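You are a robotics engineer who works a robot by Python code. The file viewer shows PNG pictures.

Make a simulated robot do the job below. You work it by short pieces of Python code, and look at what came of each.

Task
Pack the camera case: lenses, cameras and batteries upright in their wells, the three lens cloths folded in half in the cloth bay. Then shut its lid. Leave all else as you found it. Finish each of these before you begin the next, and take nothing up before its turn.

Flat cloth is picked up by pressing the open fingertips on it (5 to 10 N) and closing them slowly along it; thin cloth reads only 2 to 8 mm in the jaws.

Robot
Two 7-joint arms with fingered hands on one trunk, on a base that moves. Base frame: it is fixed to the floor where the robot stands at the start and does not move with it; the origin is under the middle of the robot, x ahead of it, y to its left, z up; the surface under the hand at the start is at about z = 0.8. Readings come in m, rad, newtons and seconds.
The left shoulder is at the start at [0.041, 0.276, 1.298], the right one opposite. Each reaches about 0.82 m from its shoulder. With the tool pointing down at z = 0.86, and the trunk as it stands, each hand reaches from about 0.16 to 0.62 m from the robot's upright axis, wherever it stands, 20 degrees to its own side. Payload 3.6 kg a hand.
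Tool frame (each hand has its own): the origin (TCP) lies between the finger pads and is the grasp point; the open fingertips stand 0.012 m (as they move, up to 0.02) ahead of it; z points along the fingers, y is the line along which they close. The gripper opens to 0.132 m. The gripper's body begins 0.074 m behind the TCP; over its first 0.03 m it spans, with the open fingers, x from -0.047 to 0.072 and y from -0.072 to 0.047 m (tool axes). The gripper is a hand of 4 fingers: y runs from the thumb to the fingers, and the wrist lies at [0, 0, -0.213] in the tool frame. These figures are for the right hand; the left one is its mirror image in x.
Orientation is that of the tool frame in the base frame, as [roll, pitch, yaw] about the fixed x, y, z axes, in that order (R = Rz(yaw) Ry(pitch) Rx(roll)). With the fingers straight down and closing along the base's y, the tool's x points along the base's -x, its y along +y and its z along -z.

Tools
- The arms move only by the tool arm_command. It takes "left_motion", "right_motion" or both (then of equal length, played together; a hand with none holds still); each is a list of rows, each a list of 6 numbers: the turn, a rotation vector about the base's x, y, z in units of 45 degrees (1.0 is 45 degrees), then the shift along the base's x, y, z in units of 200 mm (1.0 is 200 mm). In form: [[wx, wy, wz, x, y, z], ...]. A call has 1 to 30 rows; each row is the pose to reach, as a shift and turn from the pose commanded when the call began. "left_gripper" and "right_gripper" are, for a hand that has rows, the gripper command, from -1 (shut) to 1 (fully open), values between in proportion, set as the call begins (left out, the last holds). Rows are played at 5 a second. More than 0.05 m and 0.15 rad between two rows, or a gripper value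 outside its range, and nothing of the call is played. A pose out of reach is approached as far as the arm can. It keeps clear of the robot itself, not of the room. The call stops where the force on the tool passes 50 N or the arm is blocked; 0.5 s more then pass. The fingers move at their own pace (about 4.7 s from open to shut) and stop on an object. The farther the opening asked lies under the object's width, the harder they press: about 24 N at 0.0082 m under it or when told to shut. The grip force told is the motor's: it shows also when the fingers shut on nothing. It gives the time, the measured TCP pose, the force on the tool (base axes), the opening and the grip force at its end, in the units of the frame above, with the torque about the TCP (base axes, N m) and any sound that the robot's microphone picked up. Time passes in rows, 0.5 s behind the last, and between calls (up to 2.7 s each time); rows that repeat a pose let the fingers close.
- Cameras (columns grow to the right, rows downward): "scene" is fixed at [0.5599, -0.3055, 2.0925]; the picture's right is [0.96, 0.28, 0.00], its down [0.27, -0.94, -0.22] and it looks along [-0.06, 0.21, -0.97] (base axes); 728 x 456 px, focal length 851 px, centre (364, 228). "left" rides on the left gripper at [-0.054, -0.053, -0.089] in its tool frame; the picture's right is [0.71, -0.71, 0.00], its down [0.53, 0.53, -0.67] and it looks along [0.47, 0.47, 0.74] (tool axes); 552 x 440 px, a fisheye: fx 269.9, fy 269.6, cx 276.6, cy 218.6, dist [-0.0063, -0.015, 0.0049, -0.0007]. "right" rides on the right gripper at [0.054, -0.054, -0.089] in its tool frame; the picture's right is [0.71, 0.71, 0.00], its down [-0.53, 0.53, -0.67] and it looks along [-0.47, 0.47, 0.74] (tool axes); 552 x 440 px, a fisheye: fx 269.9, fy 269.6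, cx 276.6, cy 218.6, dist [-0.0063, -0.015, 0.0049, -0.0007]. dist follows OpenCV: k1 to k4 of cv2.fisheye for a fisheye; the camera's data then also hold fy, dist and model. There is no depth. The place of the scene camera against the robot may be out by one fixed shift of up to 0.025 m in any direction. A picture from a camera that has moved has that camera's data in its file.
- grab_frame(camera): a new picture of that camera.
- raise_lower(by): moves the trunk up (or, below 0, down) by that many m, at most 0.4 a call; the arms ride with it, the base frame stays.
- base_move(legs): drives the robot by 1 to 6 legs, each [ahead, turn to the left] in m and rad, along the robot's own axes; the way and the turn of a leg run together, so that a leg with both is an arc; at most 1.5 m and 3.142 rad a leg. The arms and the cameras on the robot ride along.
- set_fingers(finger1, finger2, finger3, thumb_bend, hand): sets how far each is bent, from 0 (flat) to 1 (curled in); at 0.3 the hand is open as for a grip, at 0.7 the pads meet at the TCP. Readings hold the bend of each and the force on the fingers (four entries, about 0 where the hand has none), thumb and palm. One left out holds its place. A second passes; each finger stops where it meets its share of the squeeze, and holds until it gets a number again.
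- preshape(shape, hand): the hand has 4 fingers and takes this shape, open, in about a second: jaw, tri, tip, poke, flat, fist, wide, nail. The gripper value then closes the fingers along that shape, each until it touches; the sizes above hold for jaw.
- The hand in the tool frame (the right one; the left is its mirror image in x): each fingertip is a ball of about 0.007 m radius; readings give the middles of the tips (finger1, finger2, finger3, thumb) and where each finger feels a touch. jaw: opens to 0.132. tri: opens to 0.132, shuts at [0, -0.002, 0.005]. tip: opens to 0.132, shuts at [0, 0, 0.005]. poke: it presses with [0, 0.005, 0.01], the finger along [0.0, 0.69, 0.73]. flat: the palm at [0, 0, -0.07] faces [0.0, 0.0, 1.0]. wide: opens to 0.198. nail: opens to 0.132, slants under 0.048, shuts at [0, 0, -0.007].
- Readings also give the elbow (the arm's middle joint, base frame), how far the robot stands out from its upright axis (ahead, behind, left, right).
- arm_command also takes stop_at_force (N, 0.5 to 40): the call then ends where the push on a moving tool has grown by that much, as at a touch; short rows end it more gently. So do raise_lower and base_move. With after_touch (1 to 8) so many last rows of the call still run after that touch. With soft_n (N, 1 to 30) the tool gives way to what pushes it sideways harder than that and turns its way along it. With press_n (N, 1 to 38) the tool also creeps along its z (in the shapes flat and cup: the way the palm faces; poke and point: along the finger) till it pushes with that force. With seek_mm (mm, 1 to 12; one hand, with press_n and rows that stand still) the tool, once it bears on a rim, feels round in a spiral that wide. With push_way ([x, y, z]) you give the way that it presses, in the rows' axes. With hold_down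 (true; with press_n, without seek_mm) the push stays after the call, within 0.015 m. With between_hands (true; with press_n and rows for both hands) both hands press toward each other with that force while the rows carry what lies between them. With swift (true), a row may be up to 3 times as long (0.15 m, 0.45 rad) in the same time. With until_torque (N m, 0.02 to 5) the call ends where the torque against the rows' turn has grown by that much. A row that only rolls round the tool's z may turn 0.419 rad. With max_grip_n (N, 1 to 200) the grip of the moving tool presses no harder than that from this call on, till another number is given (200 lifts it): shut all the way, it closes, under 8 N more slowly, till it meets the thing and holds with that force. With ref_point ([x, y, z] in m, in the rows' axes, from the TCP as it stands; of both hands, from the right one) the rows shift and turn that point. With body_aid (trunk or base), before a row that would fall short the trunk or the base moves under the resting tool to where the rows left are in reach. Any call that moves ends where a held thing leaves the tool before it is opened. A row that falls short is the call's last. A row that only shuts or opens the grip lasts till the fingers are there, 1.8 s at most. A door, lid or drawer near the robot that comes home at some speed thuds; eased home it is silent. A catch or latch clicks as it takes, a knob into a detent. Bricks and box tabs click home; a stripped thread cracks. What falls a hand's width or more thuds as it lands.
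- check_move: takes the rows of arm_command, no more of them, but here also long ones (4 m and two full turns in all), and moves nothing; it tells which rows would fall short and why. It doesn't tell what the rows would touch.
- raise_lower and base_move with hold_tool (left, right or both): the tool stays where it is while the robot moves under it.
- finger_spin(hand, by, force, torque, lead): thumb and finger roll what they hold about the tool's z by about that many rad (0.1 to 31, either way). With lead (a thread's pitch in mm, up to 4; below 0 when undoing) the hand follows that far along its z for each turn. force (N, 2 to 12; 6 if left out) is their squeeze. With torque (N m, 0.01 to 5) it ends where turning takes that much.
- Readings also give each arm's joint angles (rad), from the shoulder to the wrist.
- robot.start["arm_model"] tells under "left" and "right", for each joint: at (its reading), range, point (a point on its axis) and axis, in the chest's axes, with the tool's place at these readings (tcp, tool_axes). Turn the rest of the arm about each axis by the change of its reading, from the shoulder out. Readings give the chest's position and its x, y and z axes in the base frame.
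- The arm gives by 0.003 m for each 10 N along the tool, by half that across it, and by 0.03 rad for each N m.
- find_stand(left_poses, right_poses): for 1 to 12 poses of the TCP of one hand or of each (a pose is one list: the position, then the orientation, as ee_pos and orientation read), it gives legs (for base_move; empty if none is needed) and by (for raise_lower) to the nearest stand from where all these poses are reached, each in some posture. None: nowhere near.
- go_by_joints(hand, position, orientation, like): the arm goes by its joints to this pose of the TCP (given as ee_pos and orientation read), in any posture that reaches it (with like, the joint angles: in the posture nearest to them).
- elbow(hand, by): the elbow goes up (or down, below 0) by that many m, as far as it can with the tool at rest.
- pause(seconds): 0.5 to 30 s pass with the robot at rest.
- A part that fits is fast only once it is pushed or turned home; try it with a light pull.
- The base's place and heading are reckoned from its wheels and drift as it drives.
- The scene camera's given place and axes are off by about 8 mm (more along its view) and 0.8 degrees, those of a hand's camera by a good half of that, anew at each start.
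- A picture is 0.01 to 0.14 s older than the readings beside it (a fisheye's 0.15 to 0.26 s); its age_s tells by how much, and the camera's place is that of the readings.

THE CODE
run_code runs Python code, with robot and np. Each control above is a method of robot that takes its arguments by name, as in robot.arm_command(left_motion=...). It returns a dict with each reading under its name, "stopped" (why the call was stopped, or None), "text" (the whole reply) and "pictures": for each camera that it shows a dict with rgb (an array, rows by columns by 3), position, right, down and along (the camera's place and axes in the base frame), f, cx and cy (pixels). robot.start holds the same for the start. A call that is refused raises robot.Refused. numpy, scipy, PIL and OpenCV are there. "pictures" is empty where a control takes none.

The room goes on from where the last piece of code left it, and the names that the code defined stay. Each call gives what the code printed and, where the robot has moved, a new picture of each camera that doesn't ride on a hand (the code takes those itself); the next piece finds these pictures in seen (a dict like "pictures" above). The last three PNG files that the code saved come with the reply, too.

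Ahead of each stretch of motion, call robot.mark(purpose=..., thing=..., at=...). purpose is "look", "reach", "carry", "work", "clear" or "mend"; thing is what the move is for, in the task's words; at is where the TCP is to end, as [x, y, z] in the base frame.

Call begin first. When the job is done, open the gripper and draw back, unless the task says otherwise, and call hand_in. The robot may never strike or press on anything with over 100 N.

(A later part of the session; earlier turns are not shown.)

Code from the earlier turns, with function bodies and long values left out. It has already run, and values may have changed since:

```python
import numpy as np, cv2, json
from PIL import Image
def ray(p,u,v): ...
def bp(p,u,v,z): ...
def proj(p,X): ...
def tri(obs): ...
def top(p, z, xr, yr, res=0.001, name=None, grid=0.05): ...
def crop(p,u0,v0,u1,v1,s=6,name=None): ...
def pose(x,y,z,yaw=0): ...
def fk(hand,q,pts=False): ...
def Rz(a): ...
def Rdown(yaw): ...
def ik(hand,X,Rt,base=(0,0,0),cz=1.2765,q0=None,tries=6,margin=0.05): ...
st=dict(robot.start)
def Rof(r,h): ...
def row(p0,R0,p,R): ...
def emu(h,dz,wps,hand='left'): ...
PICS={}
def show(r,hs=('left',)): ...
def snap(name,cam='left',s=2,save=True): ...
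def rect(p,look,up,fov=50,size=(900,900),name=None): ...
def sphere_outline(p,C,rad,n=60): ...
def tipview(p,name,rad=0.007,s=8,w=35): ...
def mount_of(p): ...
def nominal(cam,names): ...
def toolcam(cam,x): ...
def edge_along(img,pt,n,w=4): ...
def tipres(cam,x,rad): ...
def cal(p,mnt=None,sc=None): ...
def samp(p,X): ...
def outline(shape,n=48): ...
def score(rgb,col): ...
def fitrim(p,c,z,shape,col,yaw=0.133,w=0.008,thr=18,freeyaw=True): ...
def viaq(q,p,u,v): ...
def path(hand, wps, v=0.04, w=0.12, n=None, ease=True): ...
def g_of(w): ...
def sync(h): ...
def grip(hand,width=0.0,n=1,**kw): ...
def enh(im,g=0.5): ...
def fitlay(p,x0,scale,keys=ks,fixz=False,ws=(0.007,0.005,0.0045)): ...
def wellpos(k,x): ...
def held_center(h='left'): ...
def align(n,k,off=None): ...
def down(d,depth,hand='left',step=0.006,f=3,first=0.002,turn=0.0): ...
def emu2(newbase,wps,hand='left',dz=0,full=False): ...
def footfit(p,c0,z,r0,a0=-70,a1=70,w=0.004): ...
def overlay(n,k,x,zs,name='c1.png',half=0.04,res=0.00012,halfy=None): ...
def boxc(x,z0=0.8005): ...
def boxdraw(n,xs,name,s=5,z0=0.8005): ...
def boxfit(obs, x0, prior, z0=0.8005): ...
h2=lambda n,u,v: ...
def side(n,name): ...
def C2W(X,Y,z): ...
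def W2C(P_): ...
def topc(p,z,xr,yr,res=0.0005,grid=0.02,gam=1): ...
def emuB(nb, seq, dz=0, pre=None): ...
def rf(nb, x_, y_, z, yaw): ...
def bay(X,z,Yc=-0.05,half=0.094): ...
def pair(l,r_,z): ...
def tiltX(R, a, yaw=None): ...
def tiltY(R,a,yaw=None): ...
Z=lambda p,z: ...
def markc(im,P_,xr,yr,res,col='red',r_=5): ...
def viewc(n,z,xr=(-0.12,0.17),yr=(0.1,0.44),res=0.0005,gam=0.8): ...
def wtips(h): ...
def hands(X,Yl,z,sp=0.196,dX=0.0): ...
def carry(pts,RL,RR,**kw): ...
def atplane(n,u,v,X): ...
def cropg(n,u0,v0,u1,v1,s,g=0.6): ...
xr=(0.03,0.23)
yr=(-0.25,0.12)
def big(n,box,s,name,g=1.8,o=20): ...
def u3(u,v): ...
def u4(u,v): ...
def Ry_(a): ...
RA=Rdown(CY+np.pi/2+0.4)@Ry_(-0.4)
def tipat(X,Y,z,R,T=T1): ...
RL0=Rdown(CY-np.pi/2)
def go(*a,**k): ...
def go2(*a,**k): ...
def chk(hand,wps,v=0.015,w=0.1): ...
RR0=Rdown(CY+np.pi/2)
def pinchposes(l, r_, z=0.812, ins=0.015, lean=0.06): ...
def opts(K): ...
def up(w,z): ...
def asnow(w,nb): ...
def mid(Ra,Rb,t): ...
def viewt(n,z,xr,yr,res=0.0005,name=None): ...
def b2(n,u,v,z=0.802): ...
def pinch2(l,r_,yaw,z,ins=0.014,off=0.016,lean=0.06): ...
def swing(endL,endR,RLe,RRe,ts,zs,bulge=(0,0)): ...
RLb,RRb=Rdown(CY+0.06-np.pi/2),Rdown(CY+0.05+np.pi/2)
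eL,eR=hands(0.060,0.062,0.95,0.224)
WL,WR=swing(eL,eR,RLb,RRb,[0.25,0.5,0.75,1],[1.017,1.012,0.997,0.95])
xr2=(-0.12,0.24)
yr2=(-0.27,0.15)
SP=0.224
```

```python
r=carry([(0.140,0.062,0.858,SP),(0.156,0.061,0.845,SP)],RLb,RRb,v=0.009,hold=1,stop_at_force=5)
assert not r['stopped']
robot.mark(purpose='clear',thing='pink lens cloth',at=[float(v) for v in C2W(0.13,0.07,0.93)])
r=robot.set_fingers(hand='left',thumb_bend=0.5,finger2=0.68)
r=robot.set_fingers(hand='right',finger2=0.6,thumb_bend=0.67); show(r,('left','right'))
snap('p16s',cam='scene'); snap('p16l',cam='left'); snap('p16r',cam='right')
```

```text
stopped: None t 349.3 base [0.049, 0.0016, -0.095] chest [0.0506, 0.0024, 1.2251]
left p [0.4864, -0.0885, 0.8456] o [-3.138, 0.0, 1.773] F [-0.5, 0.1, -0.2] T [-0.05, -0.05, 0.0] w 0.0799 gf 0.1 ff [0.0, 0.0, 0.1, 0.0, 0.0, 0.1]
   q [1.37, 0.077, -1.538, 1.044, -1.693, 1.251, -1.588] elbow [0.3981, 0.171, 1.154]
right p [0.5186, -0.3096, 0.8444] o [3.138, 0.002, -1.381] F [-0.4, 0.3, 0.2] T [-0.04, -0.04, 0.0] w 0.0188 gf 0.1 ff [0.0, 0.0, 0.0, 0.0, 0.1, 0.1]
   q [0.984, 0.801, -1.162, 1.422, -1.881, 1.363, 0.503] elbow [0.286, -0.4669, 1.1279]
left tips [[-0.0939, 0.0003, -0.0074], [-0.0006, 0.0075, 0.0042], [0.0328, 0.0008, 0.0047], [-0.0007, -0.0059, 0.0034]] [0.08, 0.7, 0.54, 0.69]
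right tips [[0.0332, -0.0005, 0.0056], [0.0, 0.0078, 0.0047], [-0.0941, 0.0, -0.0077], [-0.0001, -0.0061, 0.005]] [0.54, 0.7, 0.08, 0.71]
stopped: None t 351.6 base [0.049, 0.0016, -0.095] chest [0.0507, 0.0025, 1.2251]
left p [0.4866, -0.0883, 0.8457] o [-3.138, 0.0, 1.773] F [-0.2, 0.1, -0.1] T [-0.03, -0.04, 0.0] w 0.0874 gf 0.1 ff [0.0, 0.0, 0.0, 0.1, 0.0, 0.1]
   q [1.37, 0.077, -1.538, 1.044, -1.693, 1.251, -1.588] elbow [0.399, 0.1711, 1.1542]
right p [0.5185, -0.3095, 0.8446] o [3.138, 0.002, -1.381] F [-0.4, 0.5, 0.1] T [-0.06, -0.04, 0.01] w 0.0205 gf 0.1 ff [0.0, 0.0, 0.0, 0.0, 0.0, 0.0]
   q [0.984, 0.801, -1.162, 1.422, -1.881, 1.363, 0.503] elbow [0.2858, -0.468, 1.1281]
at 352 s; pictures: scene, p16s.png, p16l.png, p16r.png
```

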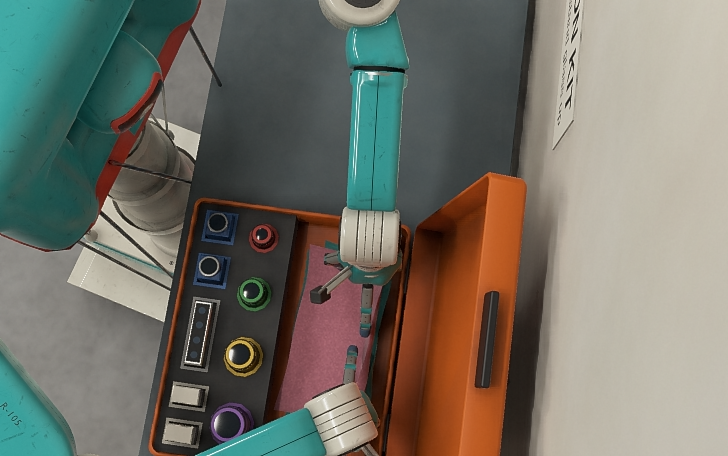

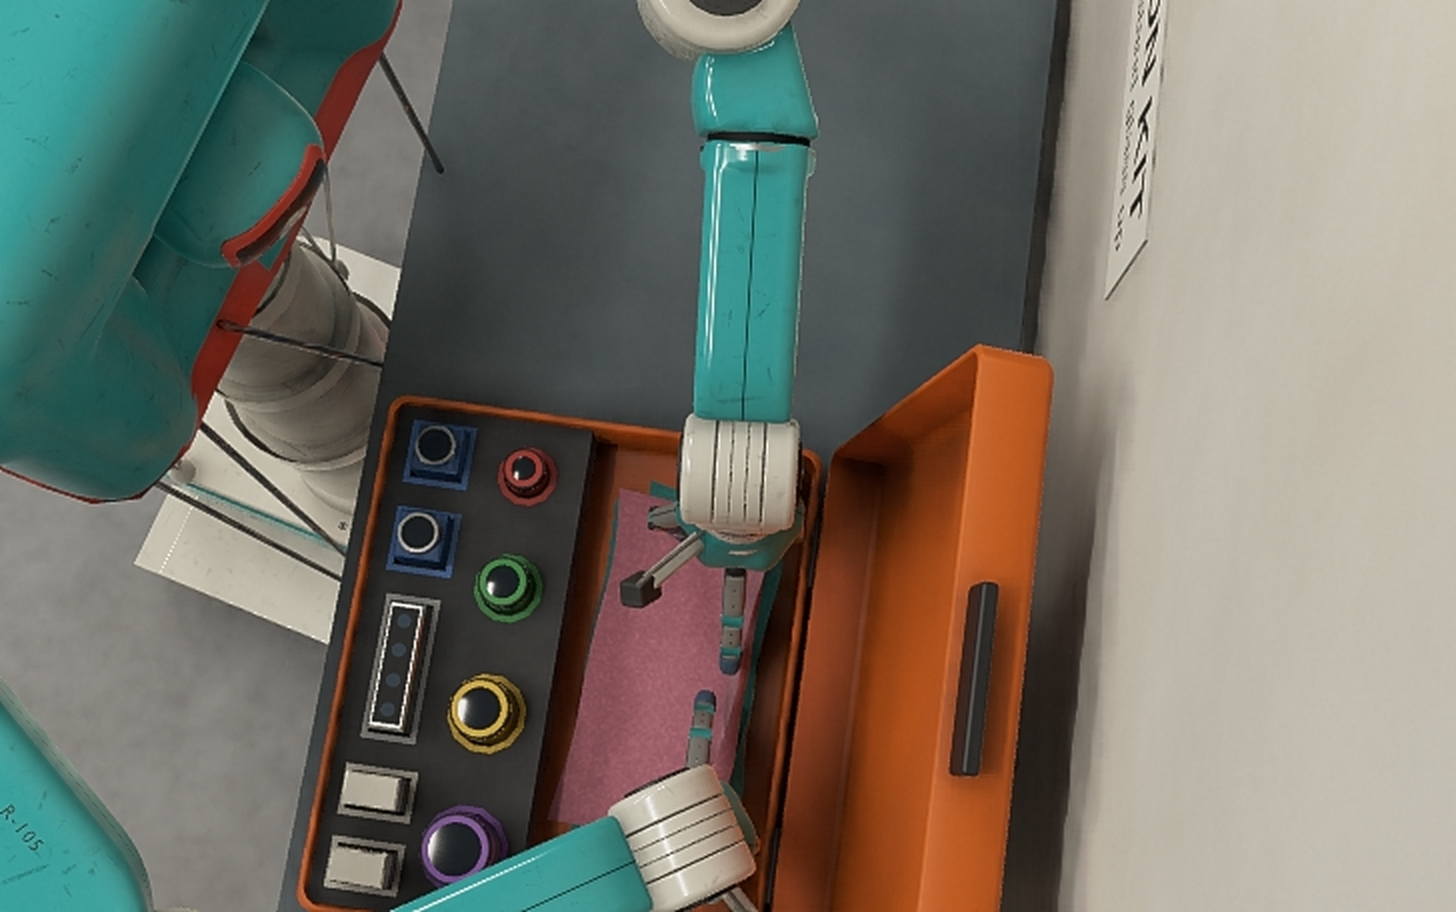

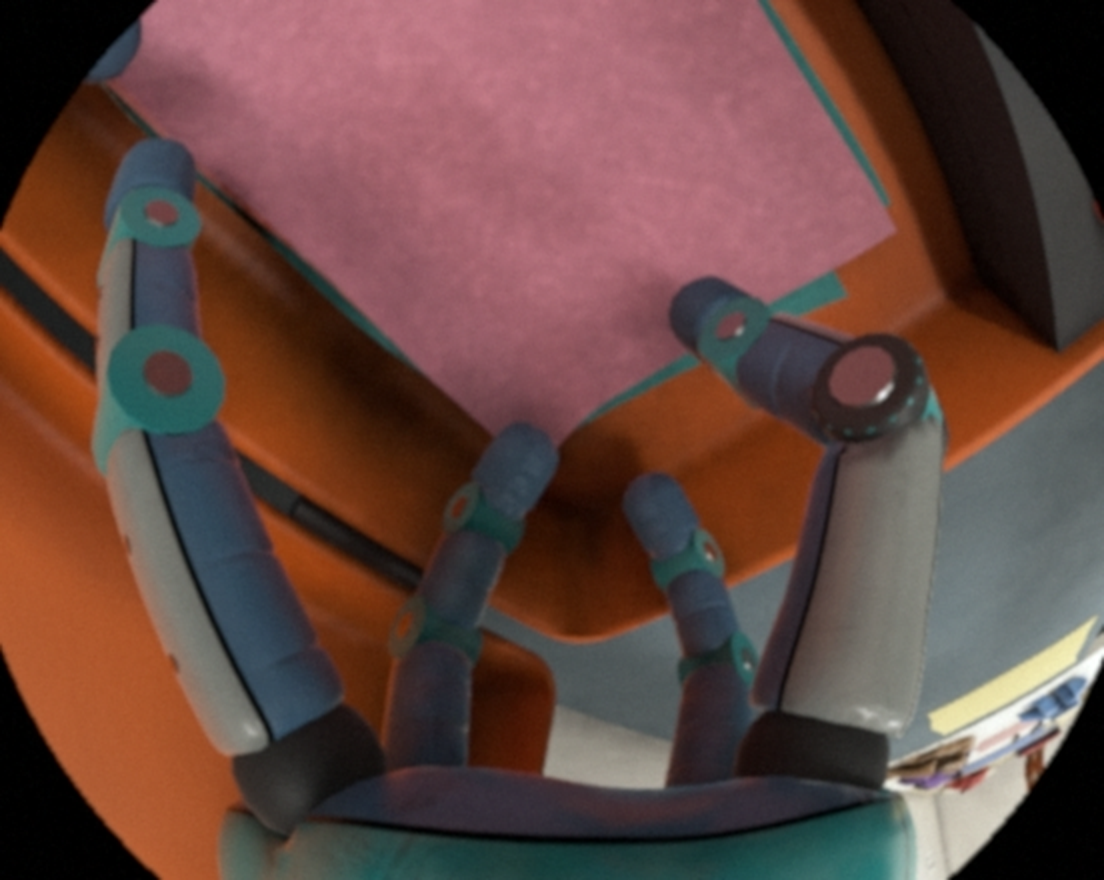

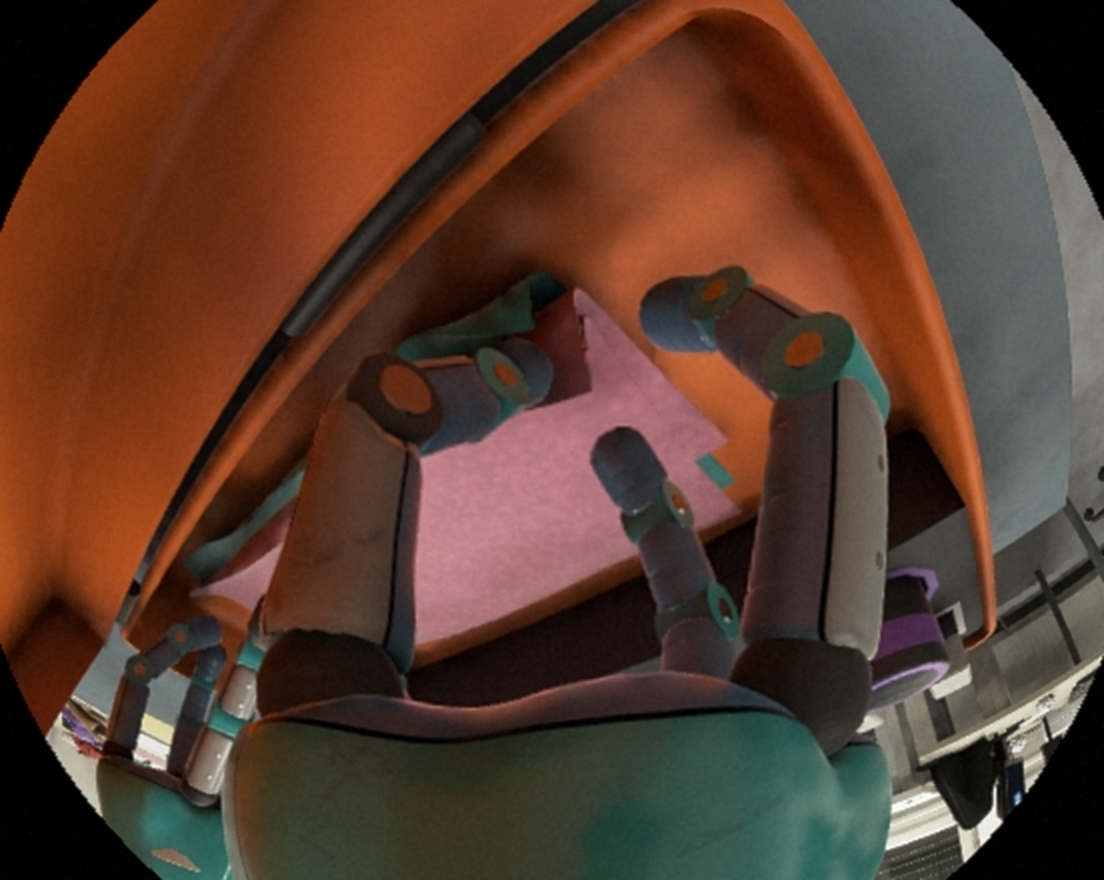

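```python
snap('p17s',cam='scene',save=False); snap('p17l',cam='left'); snap('p17r',cam='right')
big('p17r',(170,110,410,300),5,'v2.png',g=1.6,o=10)
```

```text
at 352 s; pictures: p17l.png, p17r.png, v2.png
```

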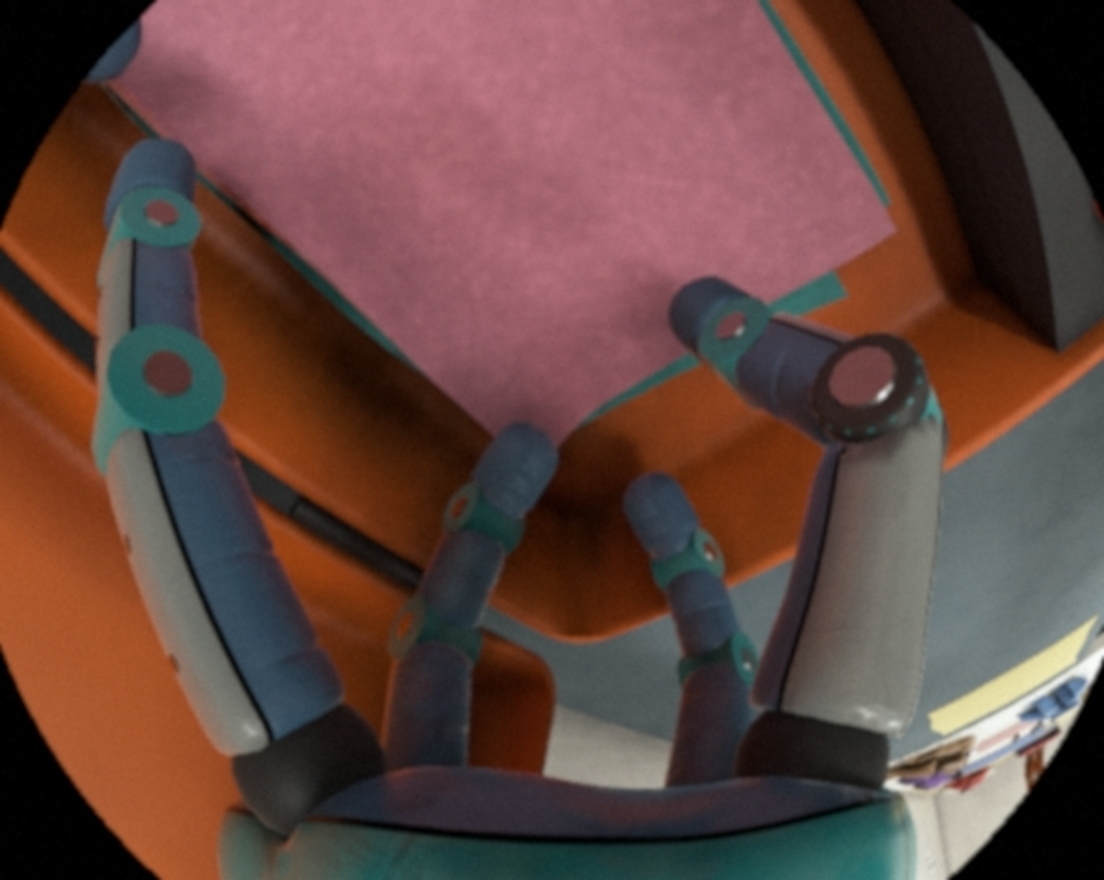

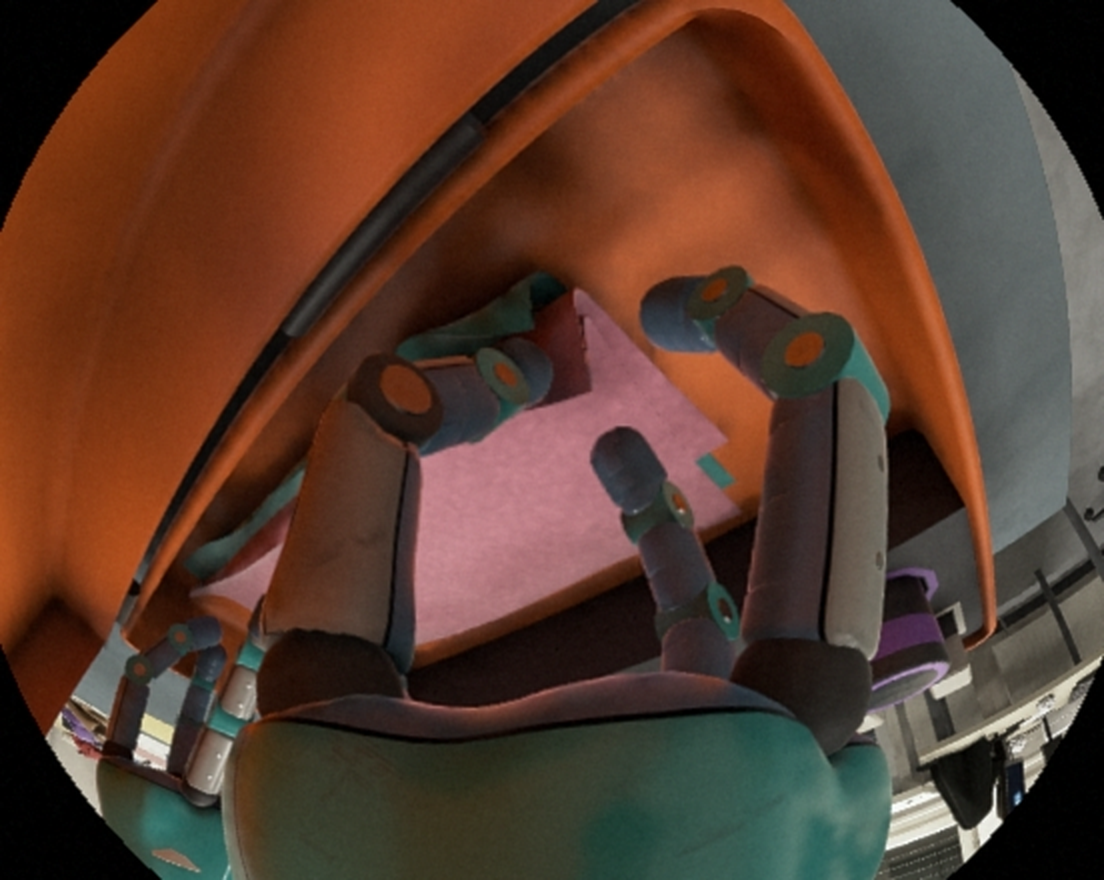

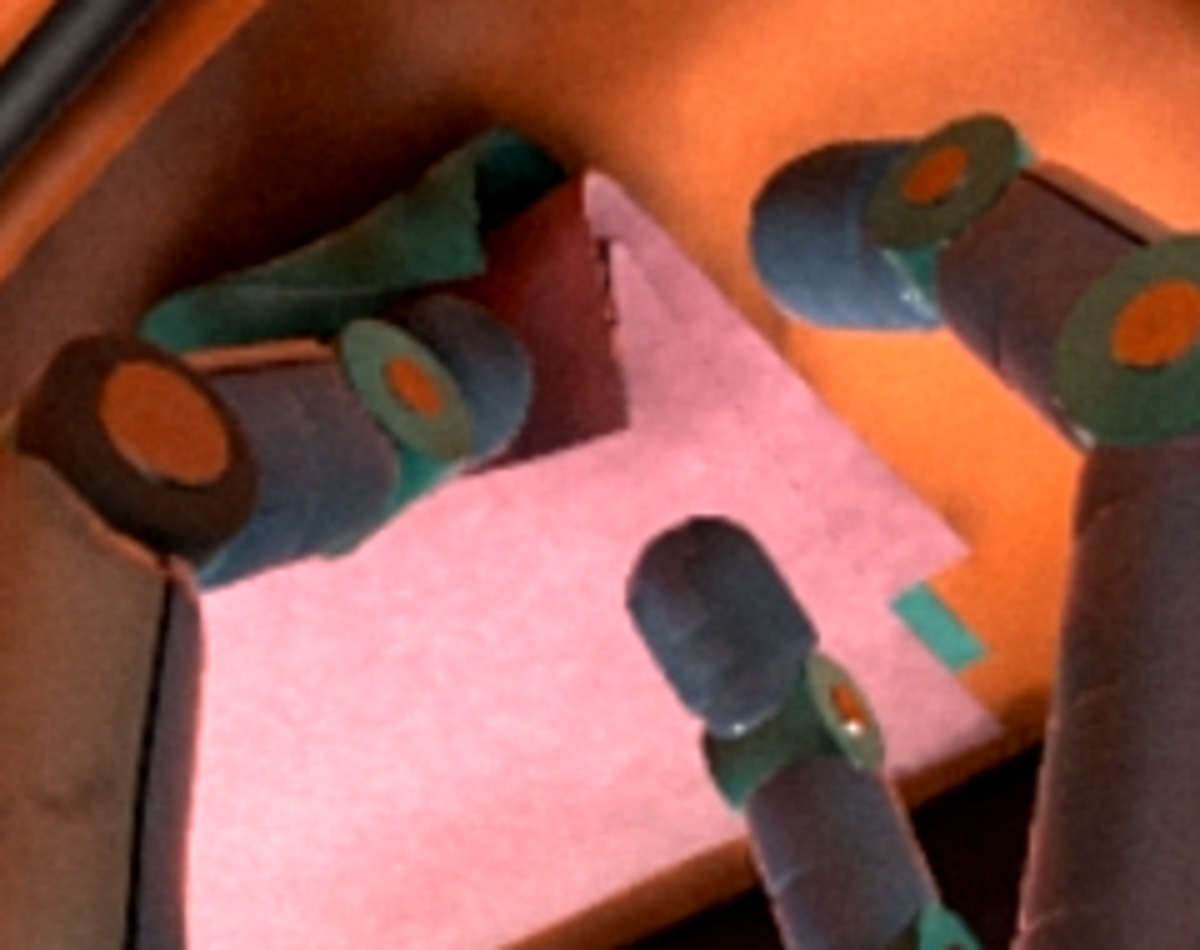

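```python
sync('left'); sync('right')
r=carry([(0.156,0.062,0.87,SP),(0.15,0.064,0.895,SP+0.004)],RLb,RRb,v=0.015,hold=3)
snap('p18s',cam='scene',save=False); snap('p18l',cam='left',save=False); snap('p18r',cam='right')
Image.fromarray(viewc('p18r',0.809,xr,yr,0.0003,gam=0.8)).save('w1.png')
Image.fromarray(viewc('p18s',0.809,xr,yr,0.0003,gam=0.8)).save('w0.png')
```

```text
stopped: None t 353.5 base [0.049, 0.0016, -0.095] chest [0.0506, 0.0025, 1.2251]
left p [0.4807, -0.0859, 0.8945] o [3.135, -0.001, 1.773] F [-0.4, 0.2, -0.2] T [-0.05, -0.06, 0.0] w 0.0874 gf 0.1 ff [0.0, 0.0, 0.0, 0.1, 0.0, 0.1]
   q [1.449, 0.154, -1.501, 1.199, -1.663, 1.318, -1.504] elbow [0.4111, 0.1851, 1.1849]
right p [0.512, -0.3108, 0.8948] o [-3.136, 0.002, -1.379] F [-0.2, 0.5, 0.1] T [-0.06, 0.01, 0.01] w 0.0205 gf 0.0 ff [0.0, 0.1, 0.1, 0.0, 0.1, 0.0]
   q [1.028, 0.883, -1.122, 1.553, -1.831, 1.442, 0.555] elbow [0.282, -0.484, 1.1519]
left tips [[-0.0939, 0.0003, -0.0074], [-0.0001, 0.0098, 0.0057], [0.0328, 0.0008, 0.0047], [-0.0002, -0.0385, 0.0047]] [0.08, 0.68, 0.54, 0.5]
right tips [[0.0332, -0.0005, 0.0056], [0.0002, 0.0224, 0.0047], [-0.0941, 0.0, -0.0077], [-0.0004, -0.0114, 0.0063]] [0.54, 0.6, 0.08, 0.67]
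at 354 s; pictures: scene, p18r.png, w1.png, w0.png
```

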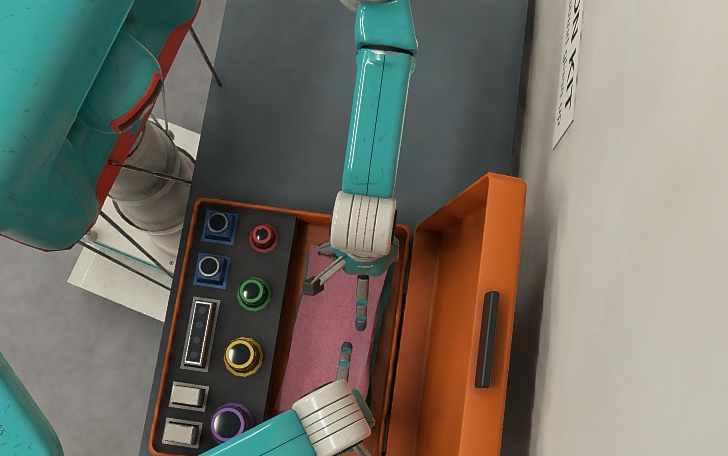

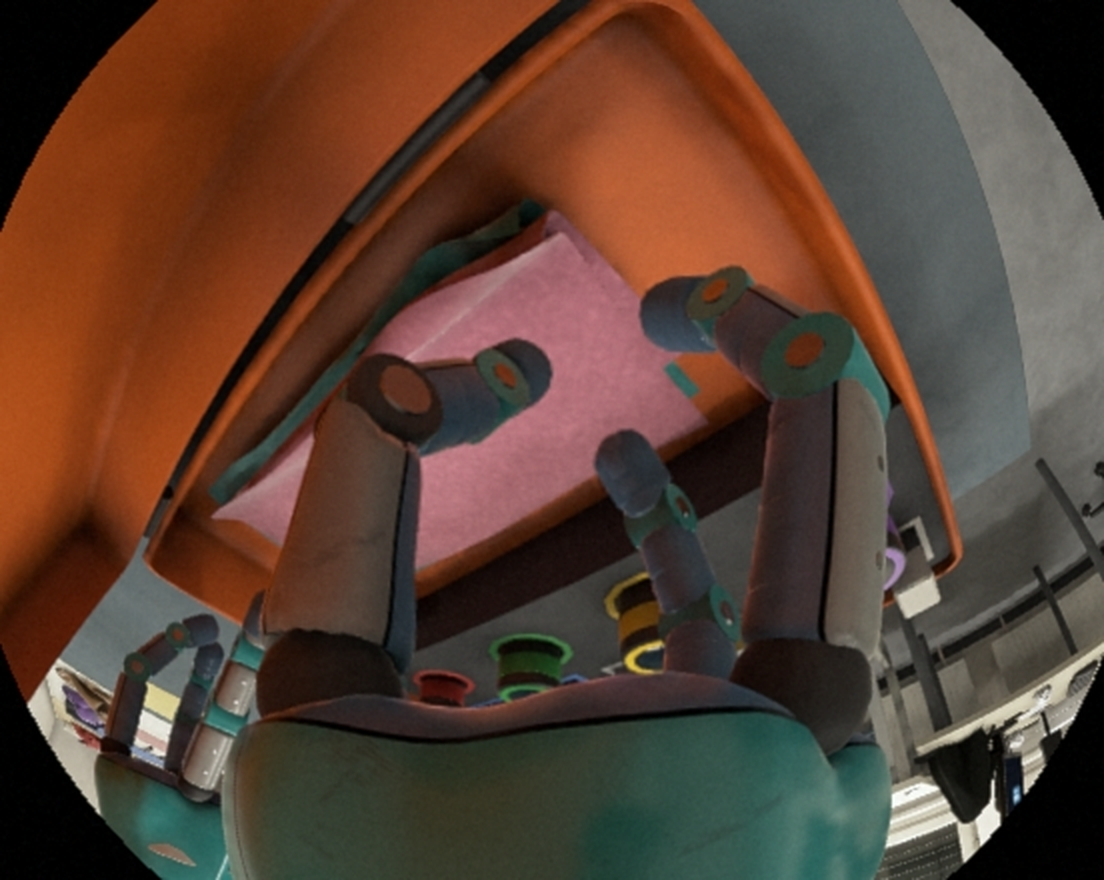

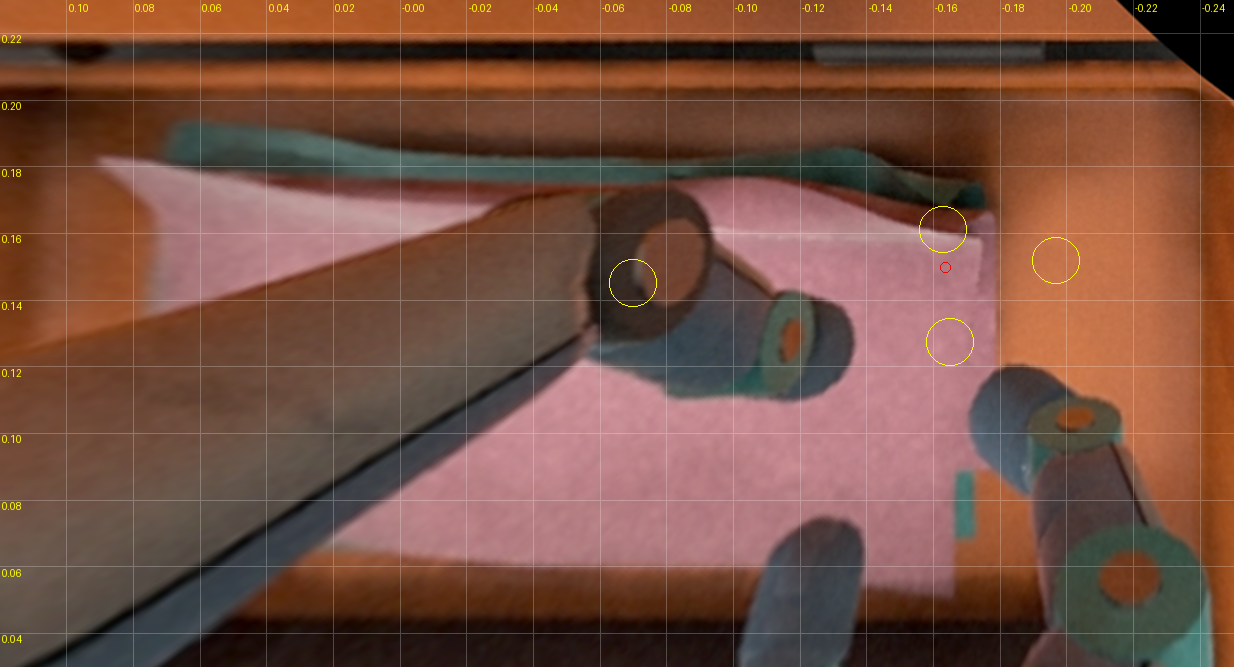

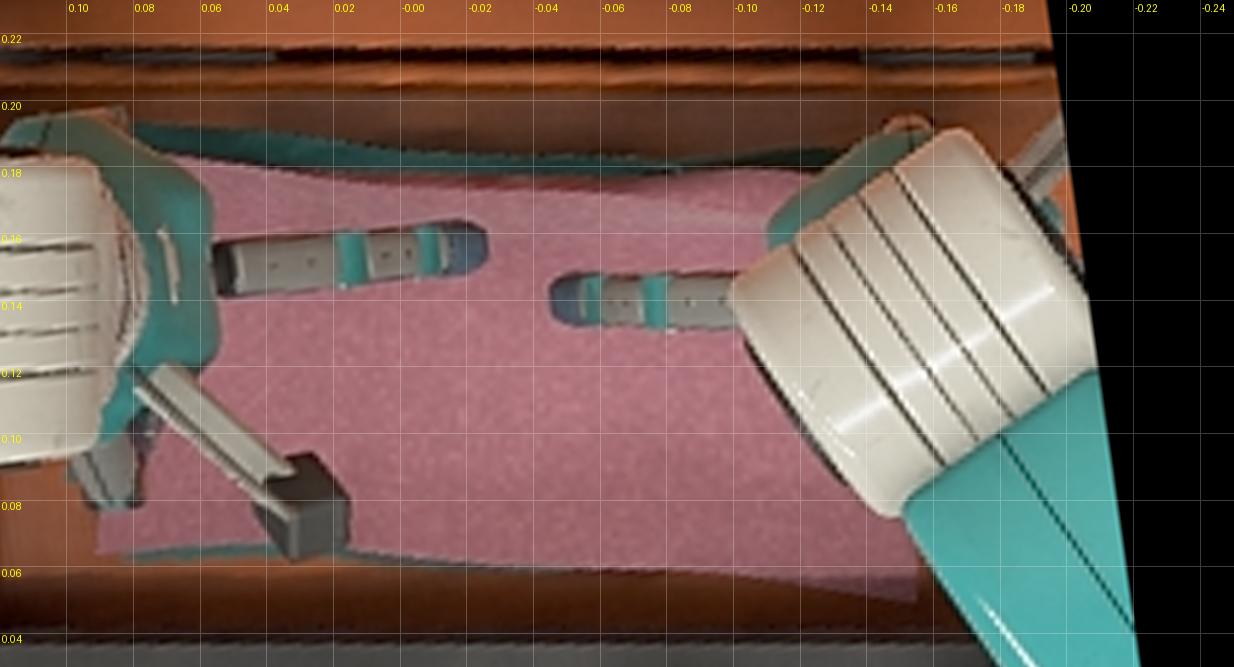

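```python
big('p18r',(230,85,330,165),10,'v2.png',g=1.6,o=10)
Image.fromarray(PICS['p18l']['rgb']).resize((1104,880),Image.LANCZOS).save('v3.png')
A,B=cal('p17r'),cal('p18r')
def h2(u,v): return ((u+.5)/2-.5,(v+.5)/2-.5)
X,e=tri([(A,*h2(591,392)),(B,*h2(545,238))]); print('right apex',W2C(X).round(4),e)
X,e=tri([(A,*h2(190,594)),(B,*h2(211,517))]); print('left apex',W2C(X).round(4),e)
```

```text
right apex [ 0.1773 -0.1871  0.8752] [0.001264123323447158, 0.0012641233234472358]
left apex [0.1833 0.0753 0.8175] [0.0004854673312666223, 0.000485467331266739]
at 354 s; pictures: v2.png, v3.png
```

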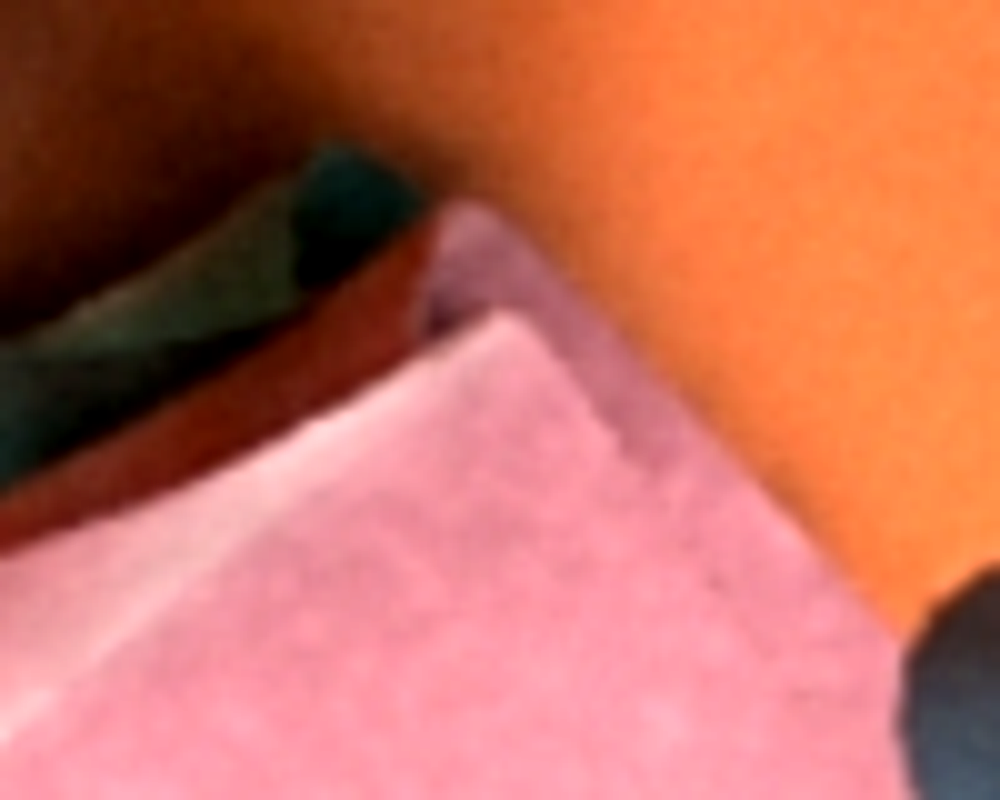

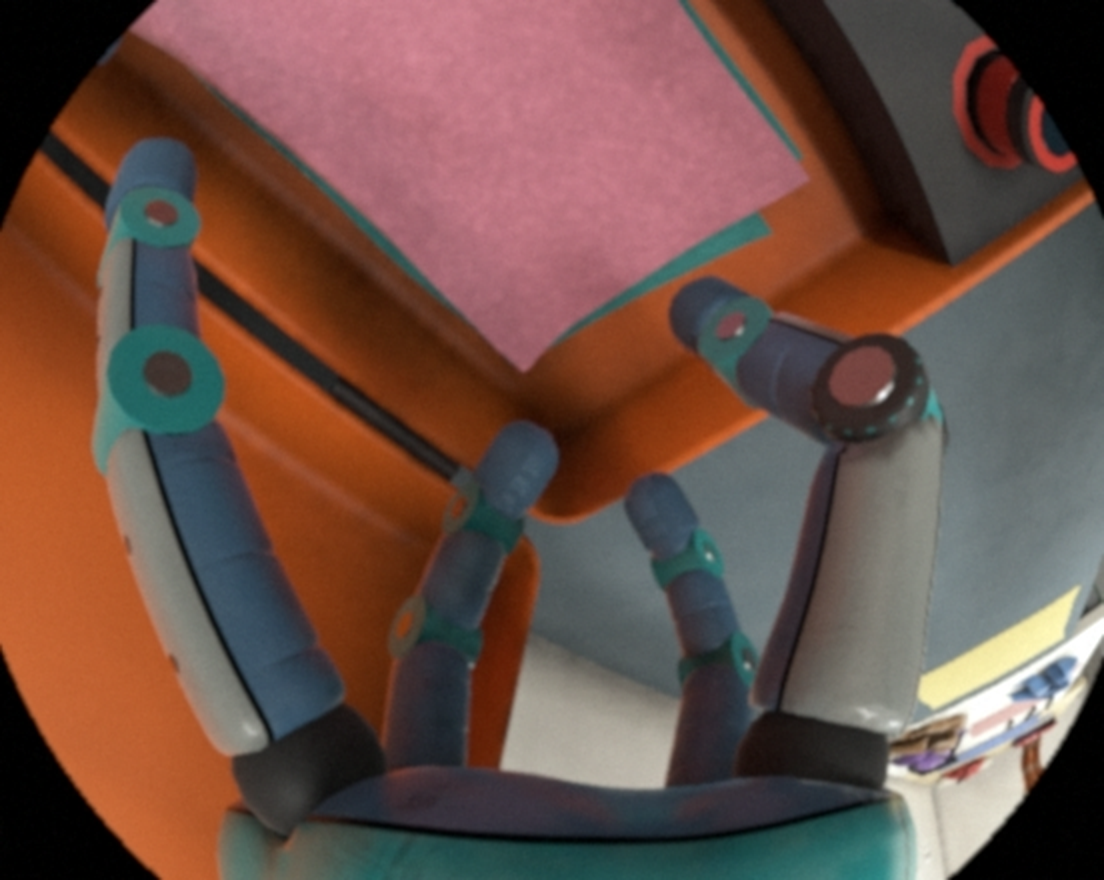

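```python
YK=dict(FR=np.array([0.139,0.510]),FL=np.array([0.101,0.754]),BL=np.array([0.346,0.787]),BR=np.array([0.383,0.542]))
pre=[((C2W(0.10,0.075,0.97),RL0),(C2W(0.10,-0.16,0.97),RR0))]
for k in 'AB':
    wl,wr,yawY=pinchposes(*opts(YK)[k],lean=0.0); print(k,wl[0].round(3),wr[0].round(3),yawY)
    for nb in ([(0.0,0.25,0.7),(-0.03,0.35,0.7),(-0.03,0.45,0.5)] if k=='A' else [(0.0,0.12,1.3),(0.0,0.18,1.1),(0.0,0.18,1.3),(-0.01,0.24,1.0),(-0.01,0.24,1.2),(-0.01,0.24,1.4),(-0.02,0.3,1.1),(-0.02,0.3,1.3)]):
        print(nb,emuB(nb,[(up(wl,0.95),up(wr,0.95)),(up(wl,0.805),up(wr,0.805)),(up(wl,1.02),up(wr,1.02))],0,pre)[:200])
```

```text
A [0.242 0.758 0.812] [0.242 0.538 0.812] 0.15218828647311375
(0.0, 0.25, 0.7) ok
(-0.03, 0.35, 0.7) ok
(-0.03, 0.45, 0.5) ok
B [0.133 0.65  0.812] [0.352 0.646 0.812] 1.7029459836945855
(0.0, 0.12, 1.3) left hand would fall short: row 3 (row 3: the arm would meet the robot's body; short by 0.027 m and 0.0 rad; another posture of the arm reaches the last pose; with body_a | right hand would fall short
(0.0, 0.18, 1.1) ok
(0.0, 0.18, 1.3) ok
(-0.01, 0.24, 1.0) ok
(-0.01, 0.24, 1.2) ok
(-0.01, 0.24, 1.4) ok
(-0.02, 0.3, 1.1) ok
(-0.02, 0.3, 1.3) ok
at 354 s; pictures: scene
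```

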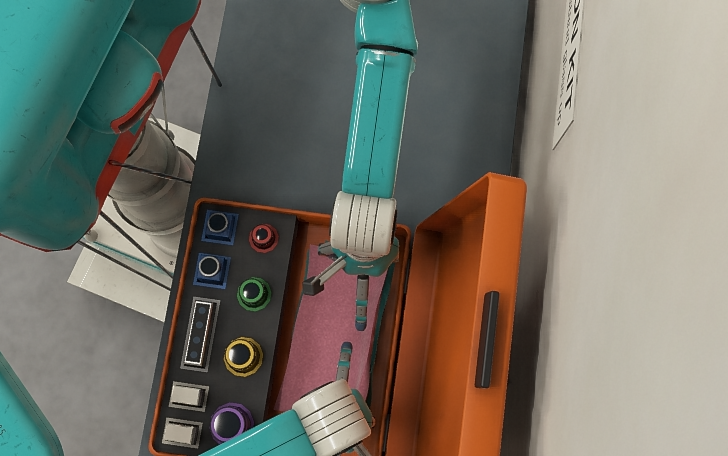

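```python
robot.mark(purpose='work',thing='pink lens cloth (stroke its fold down)',at=[float(v) for v in tipat(0.187,-0.158,0.825,RA,np.array([0.0845,0,-0.001]))])
robot.set_fingers(hand='left',finger3=0.18,finger2=0.70,thumb_bend=0.45)
robot.set_fingers(hand='right',finger1=0.18,finger2=0.70)
T2=np.array([0.0845,0,-0.001])
b=st['robot x, y, heading']
TL=rf(b,0.36,0.06,0.98,0.2-np.pi/2); TR=rf(b,0.40,-0.155,0.98,0.2+np.pi/2)
WL=[(C2W(0.13,0.12,0.94),RLb),TL]
WR=[(tipat(0.142,-0.19,0.875,mid(RRb,RA,0.6),T2),mid(RRb,RA,0.6)),(tipat(0.138,-0.156,0.828,RA,T2),RA)]
for p,R in WR+[(tipat(0.187,-0.158,0.825,RA,T2),RA)]: print(W2C(p).round(3),'cam',W2C(p+R@[0.054,-0.054,-0.089]).round(3),'wrist',W2C(p+R@[0,0,-0.213]).round(3))
r=go2(WL,WR,n=14,hold=2)
print([W2C(t).round(3) for t in wtips('right')])
snap('p19r',cam='right'); Image.fromarray(viewc('p19r',0.812,xr,yr,0.0003,gam=0.8)).save('w1.png')
```

```text
[ 0.121 -0.11   0.894] cam [ 0.193 -0.167  0.967] wrist [ 0.138 -0.158  1.101]
[ 0.108 -0.084  0.86 ] cam [ 0.19  -0.141  0.921] wrist [ 0.14  -0.16   1.056]
[ 0.157 -0.086  0.857] cam [ 0.239 -0.143  0.918] wrist [ 0.189 -0.162  1.053]
stopped: None t 359.8 base [0.049, 0.0016, -0.095] chest [0.0506, 0.0025, 1.2251]
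left p [0.4132, 0.0274, 0.9799] o [3.136, -0.005, 1.682] F [0.0, 0.1, -0.2] T [-0.03, 0.01, 0.01] w 0.0911 gf 0.0 ff [0.0, 0.1, 0.0, 0.0, 0.1, 0.0]
   q [1.508, 0.6, -1.442, 1.937, -1.62, 1.403, -1.299] elbow [0.428, 0.3109, 1.2459]
right p [0.459, -0.238, 0.86] o [-3.136, 0.398, -1.025] F [0.2, 0.6, 0.0] T [-0.09, 0.05, 0.04] w 0.0709 gf 0.1 ff [0.0, 0.1, 0.1, 0.1, 0.0, 0.0]
   q [0.894, 0.812, -1.058, 1.515, -1.562, 1.365, 0.106] elbow [0.2691, -0.4761, 1.11]
left tips [[-0.0939, 0.0003, -0.0074], [-0.0001, 0.0072, 0.0052], [0.0853, 0.0004, -0.0013], [0.0001, -0.0478, 0.0051]] [0.08, 0.7, 0.18, 0.45]
right tips [[0.0857, 0.0005, -0.0009], [-0.0004, 0.0074, 0.0059], [-0.0941, 0.0, -0.0077], [-0.0001, -0.0112, 0.0062]] [0.18, 0.7, 0.08, 0.68]
[array([ 0.138, -0.157,  0.828]), array([ 0.1  , -0.085,  0.855]), array([ 0.075, -0.007,  0.904]), array([ 0.117, -0.077,  0.854])]
at 360 s; pictures: scene, p19r.png, w1.png
```

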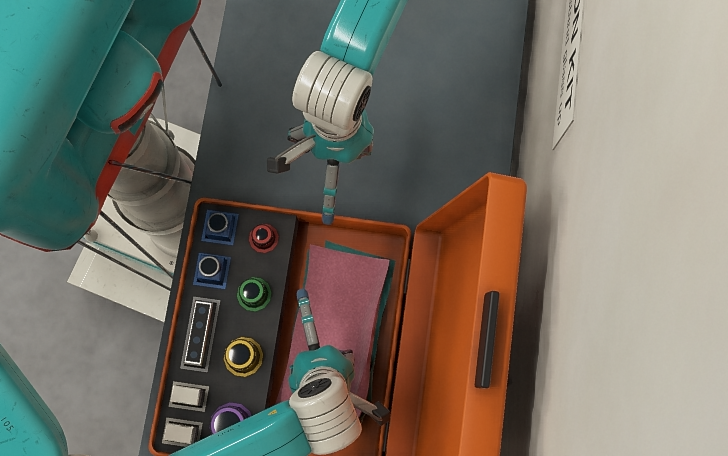

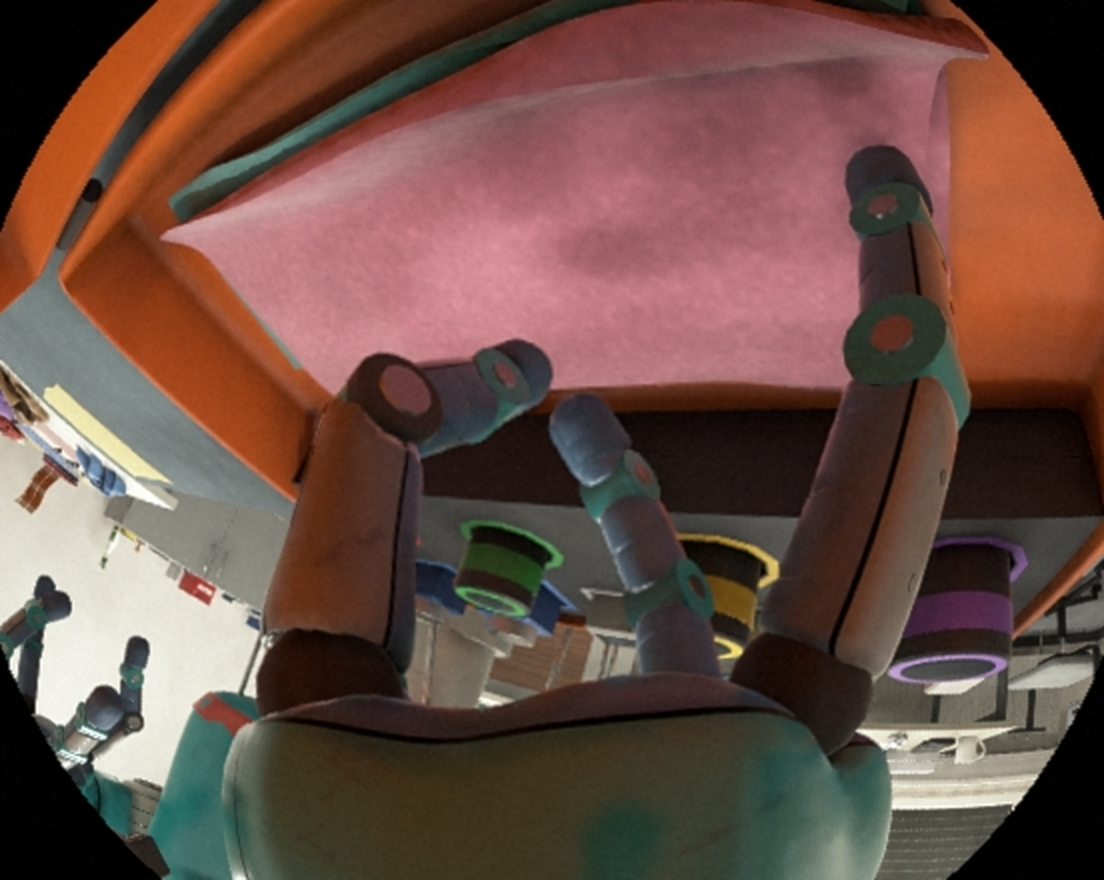

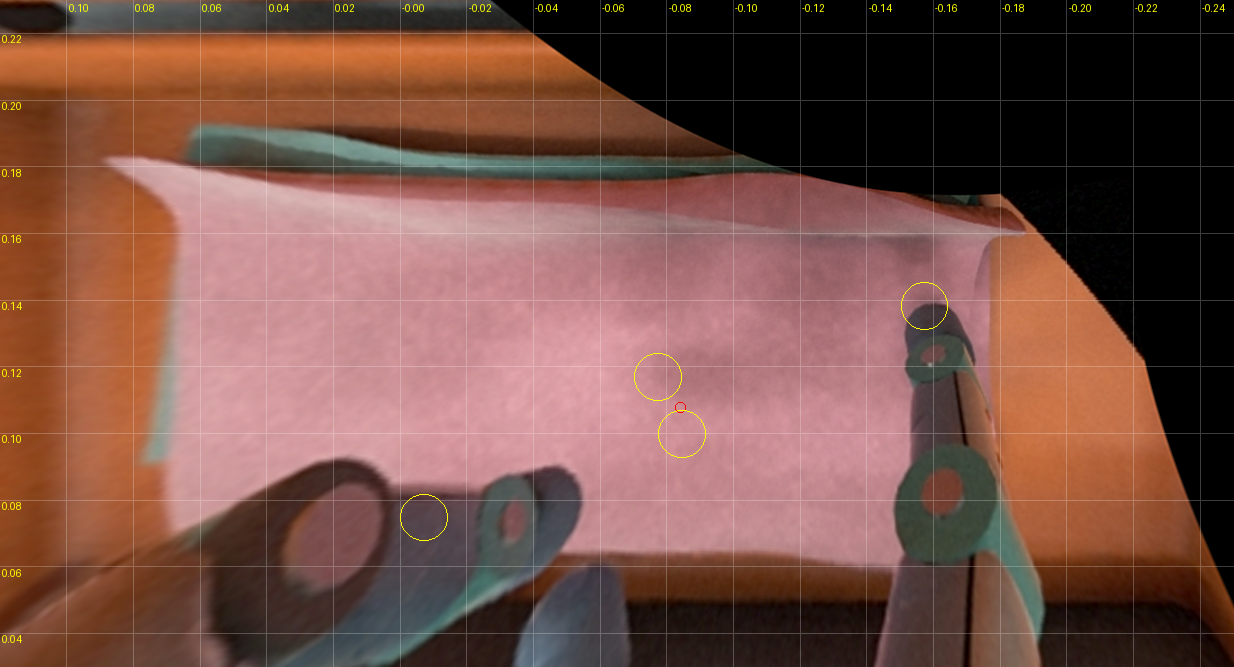

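```python
r=go('right',[(tipat(0.16,-0.156,0.826,RA,T2),RA),(tipat(0.184,-0.156,0.824,RA,T2),RA)],v=0.006,hold=2,stop_at_force=3)
snap('p20r',cam='right'); snap('p20s',cam='scene')
Image.fromarray(viewc('p20r',0.812,xr,yr,0.0003,gam=0.8)).save('w1.png')
```

```text
stopped: None t 362.4 base [0.049, 0.0016, -0.095] chest [0.0506, 0.0025, 1.2251]
right p [0.5041, -0.2313, 0.8562] o [-3.135, 0.398, -1.025] F [0.1, 0.8, 0.2] T [-0.12, 0.04, 0.03] w 0.0709 gf 0.0 ff [0.0, 0.1, 0.0, 0.0, 0.0, 0.1]
   q [0.97, 0.691, -1.065, 1.262, -1.543, 1.393, -0.009] elbow [0.297, -0.4409, 1.1111]
at 362 s; pictures: scene, p20r.png, p20s.png, w1.png
```

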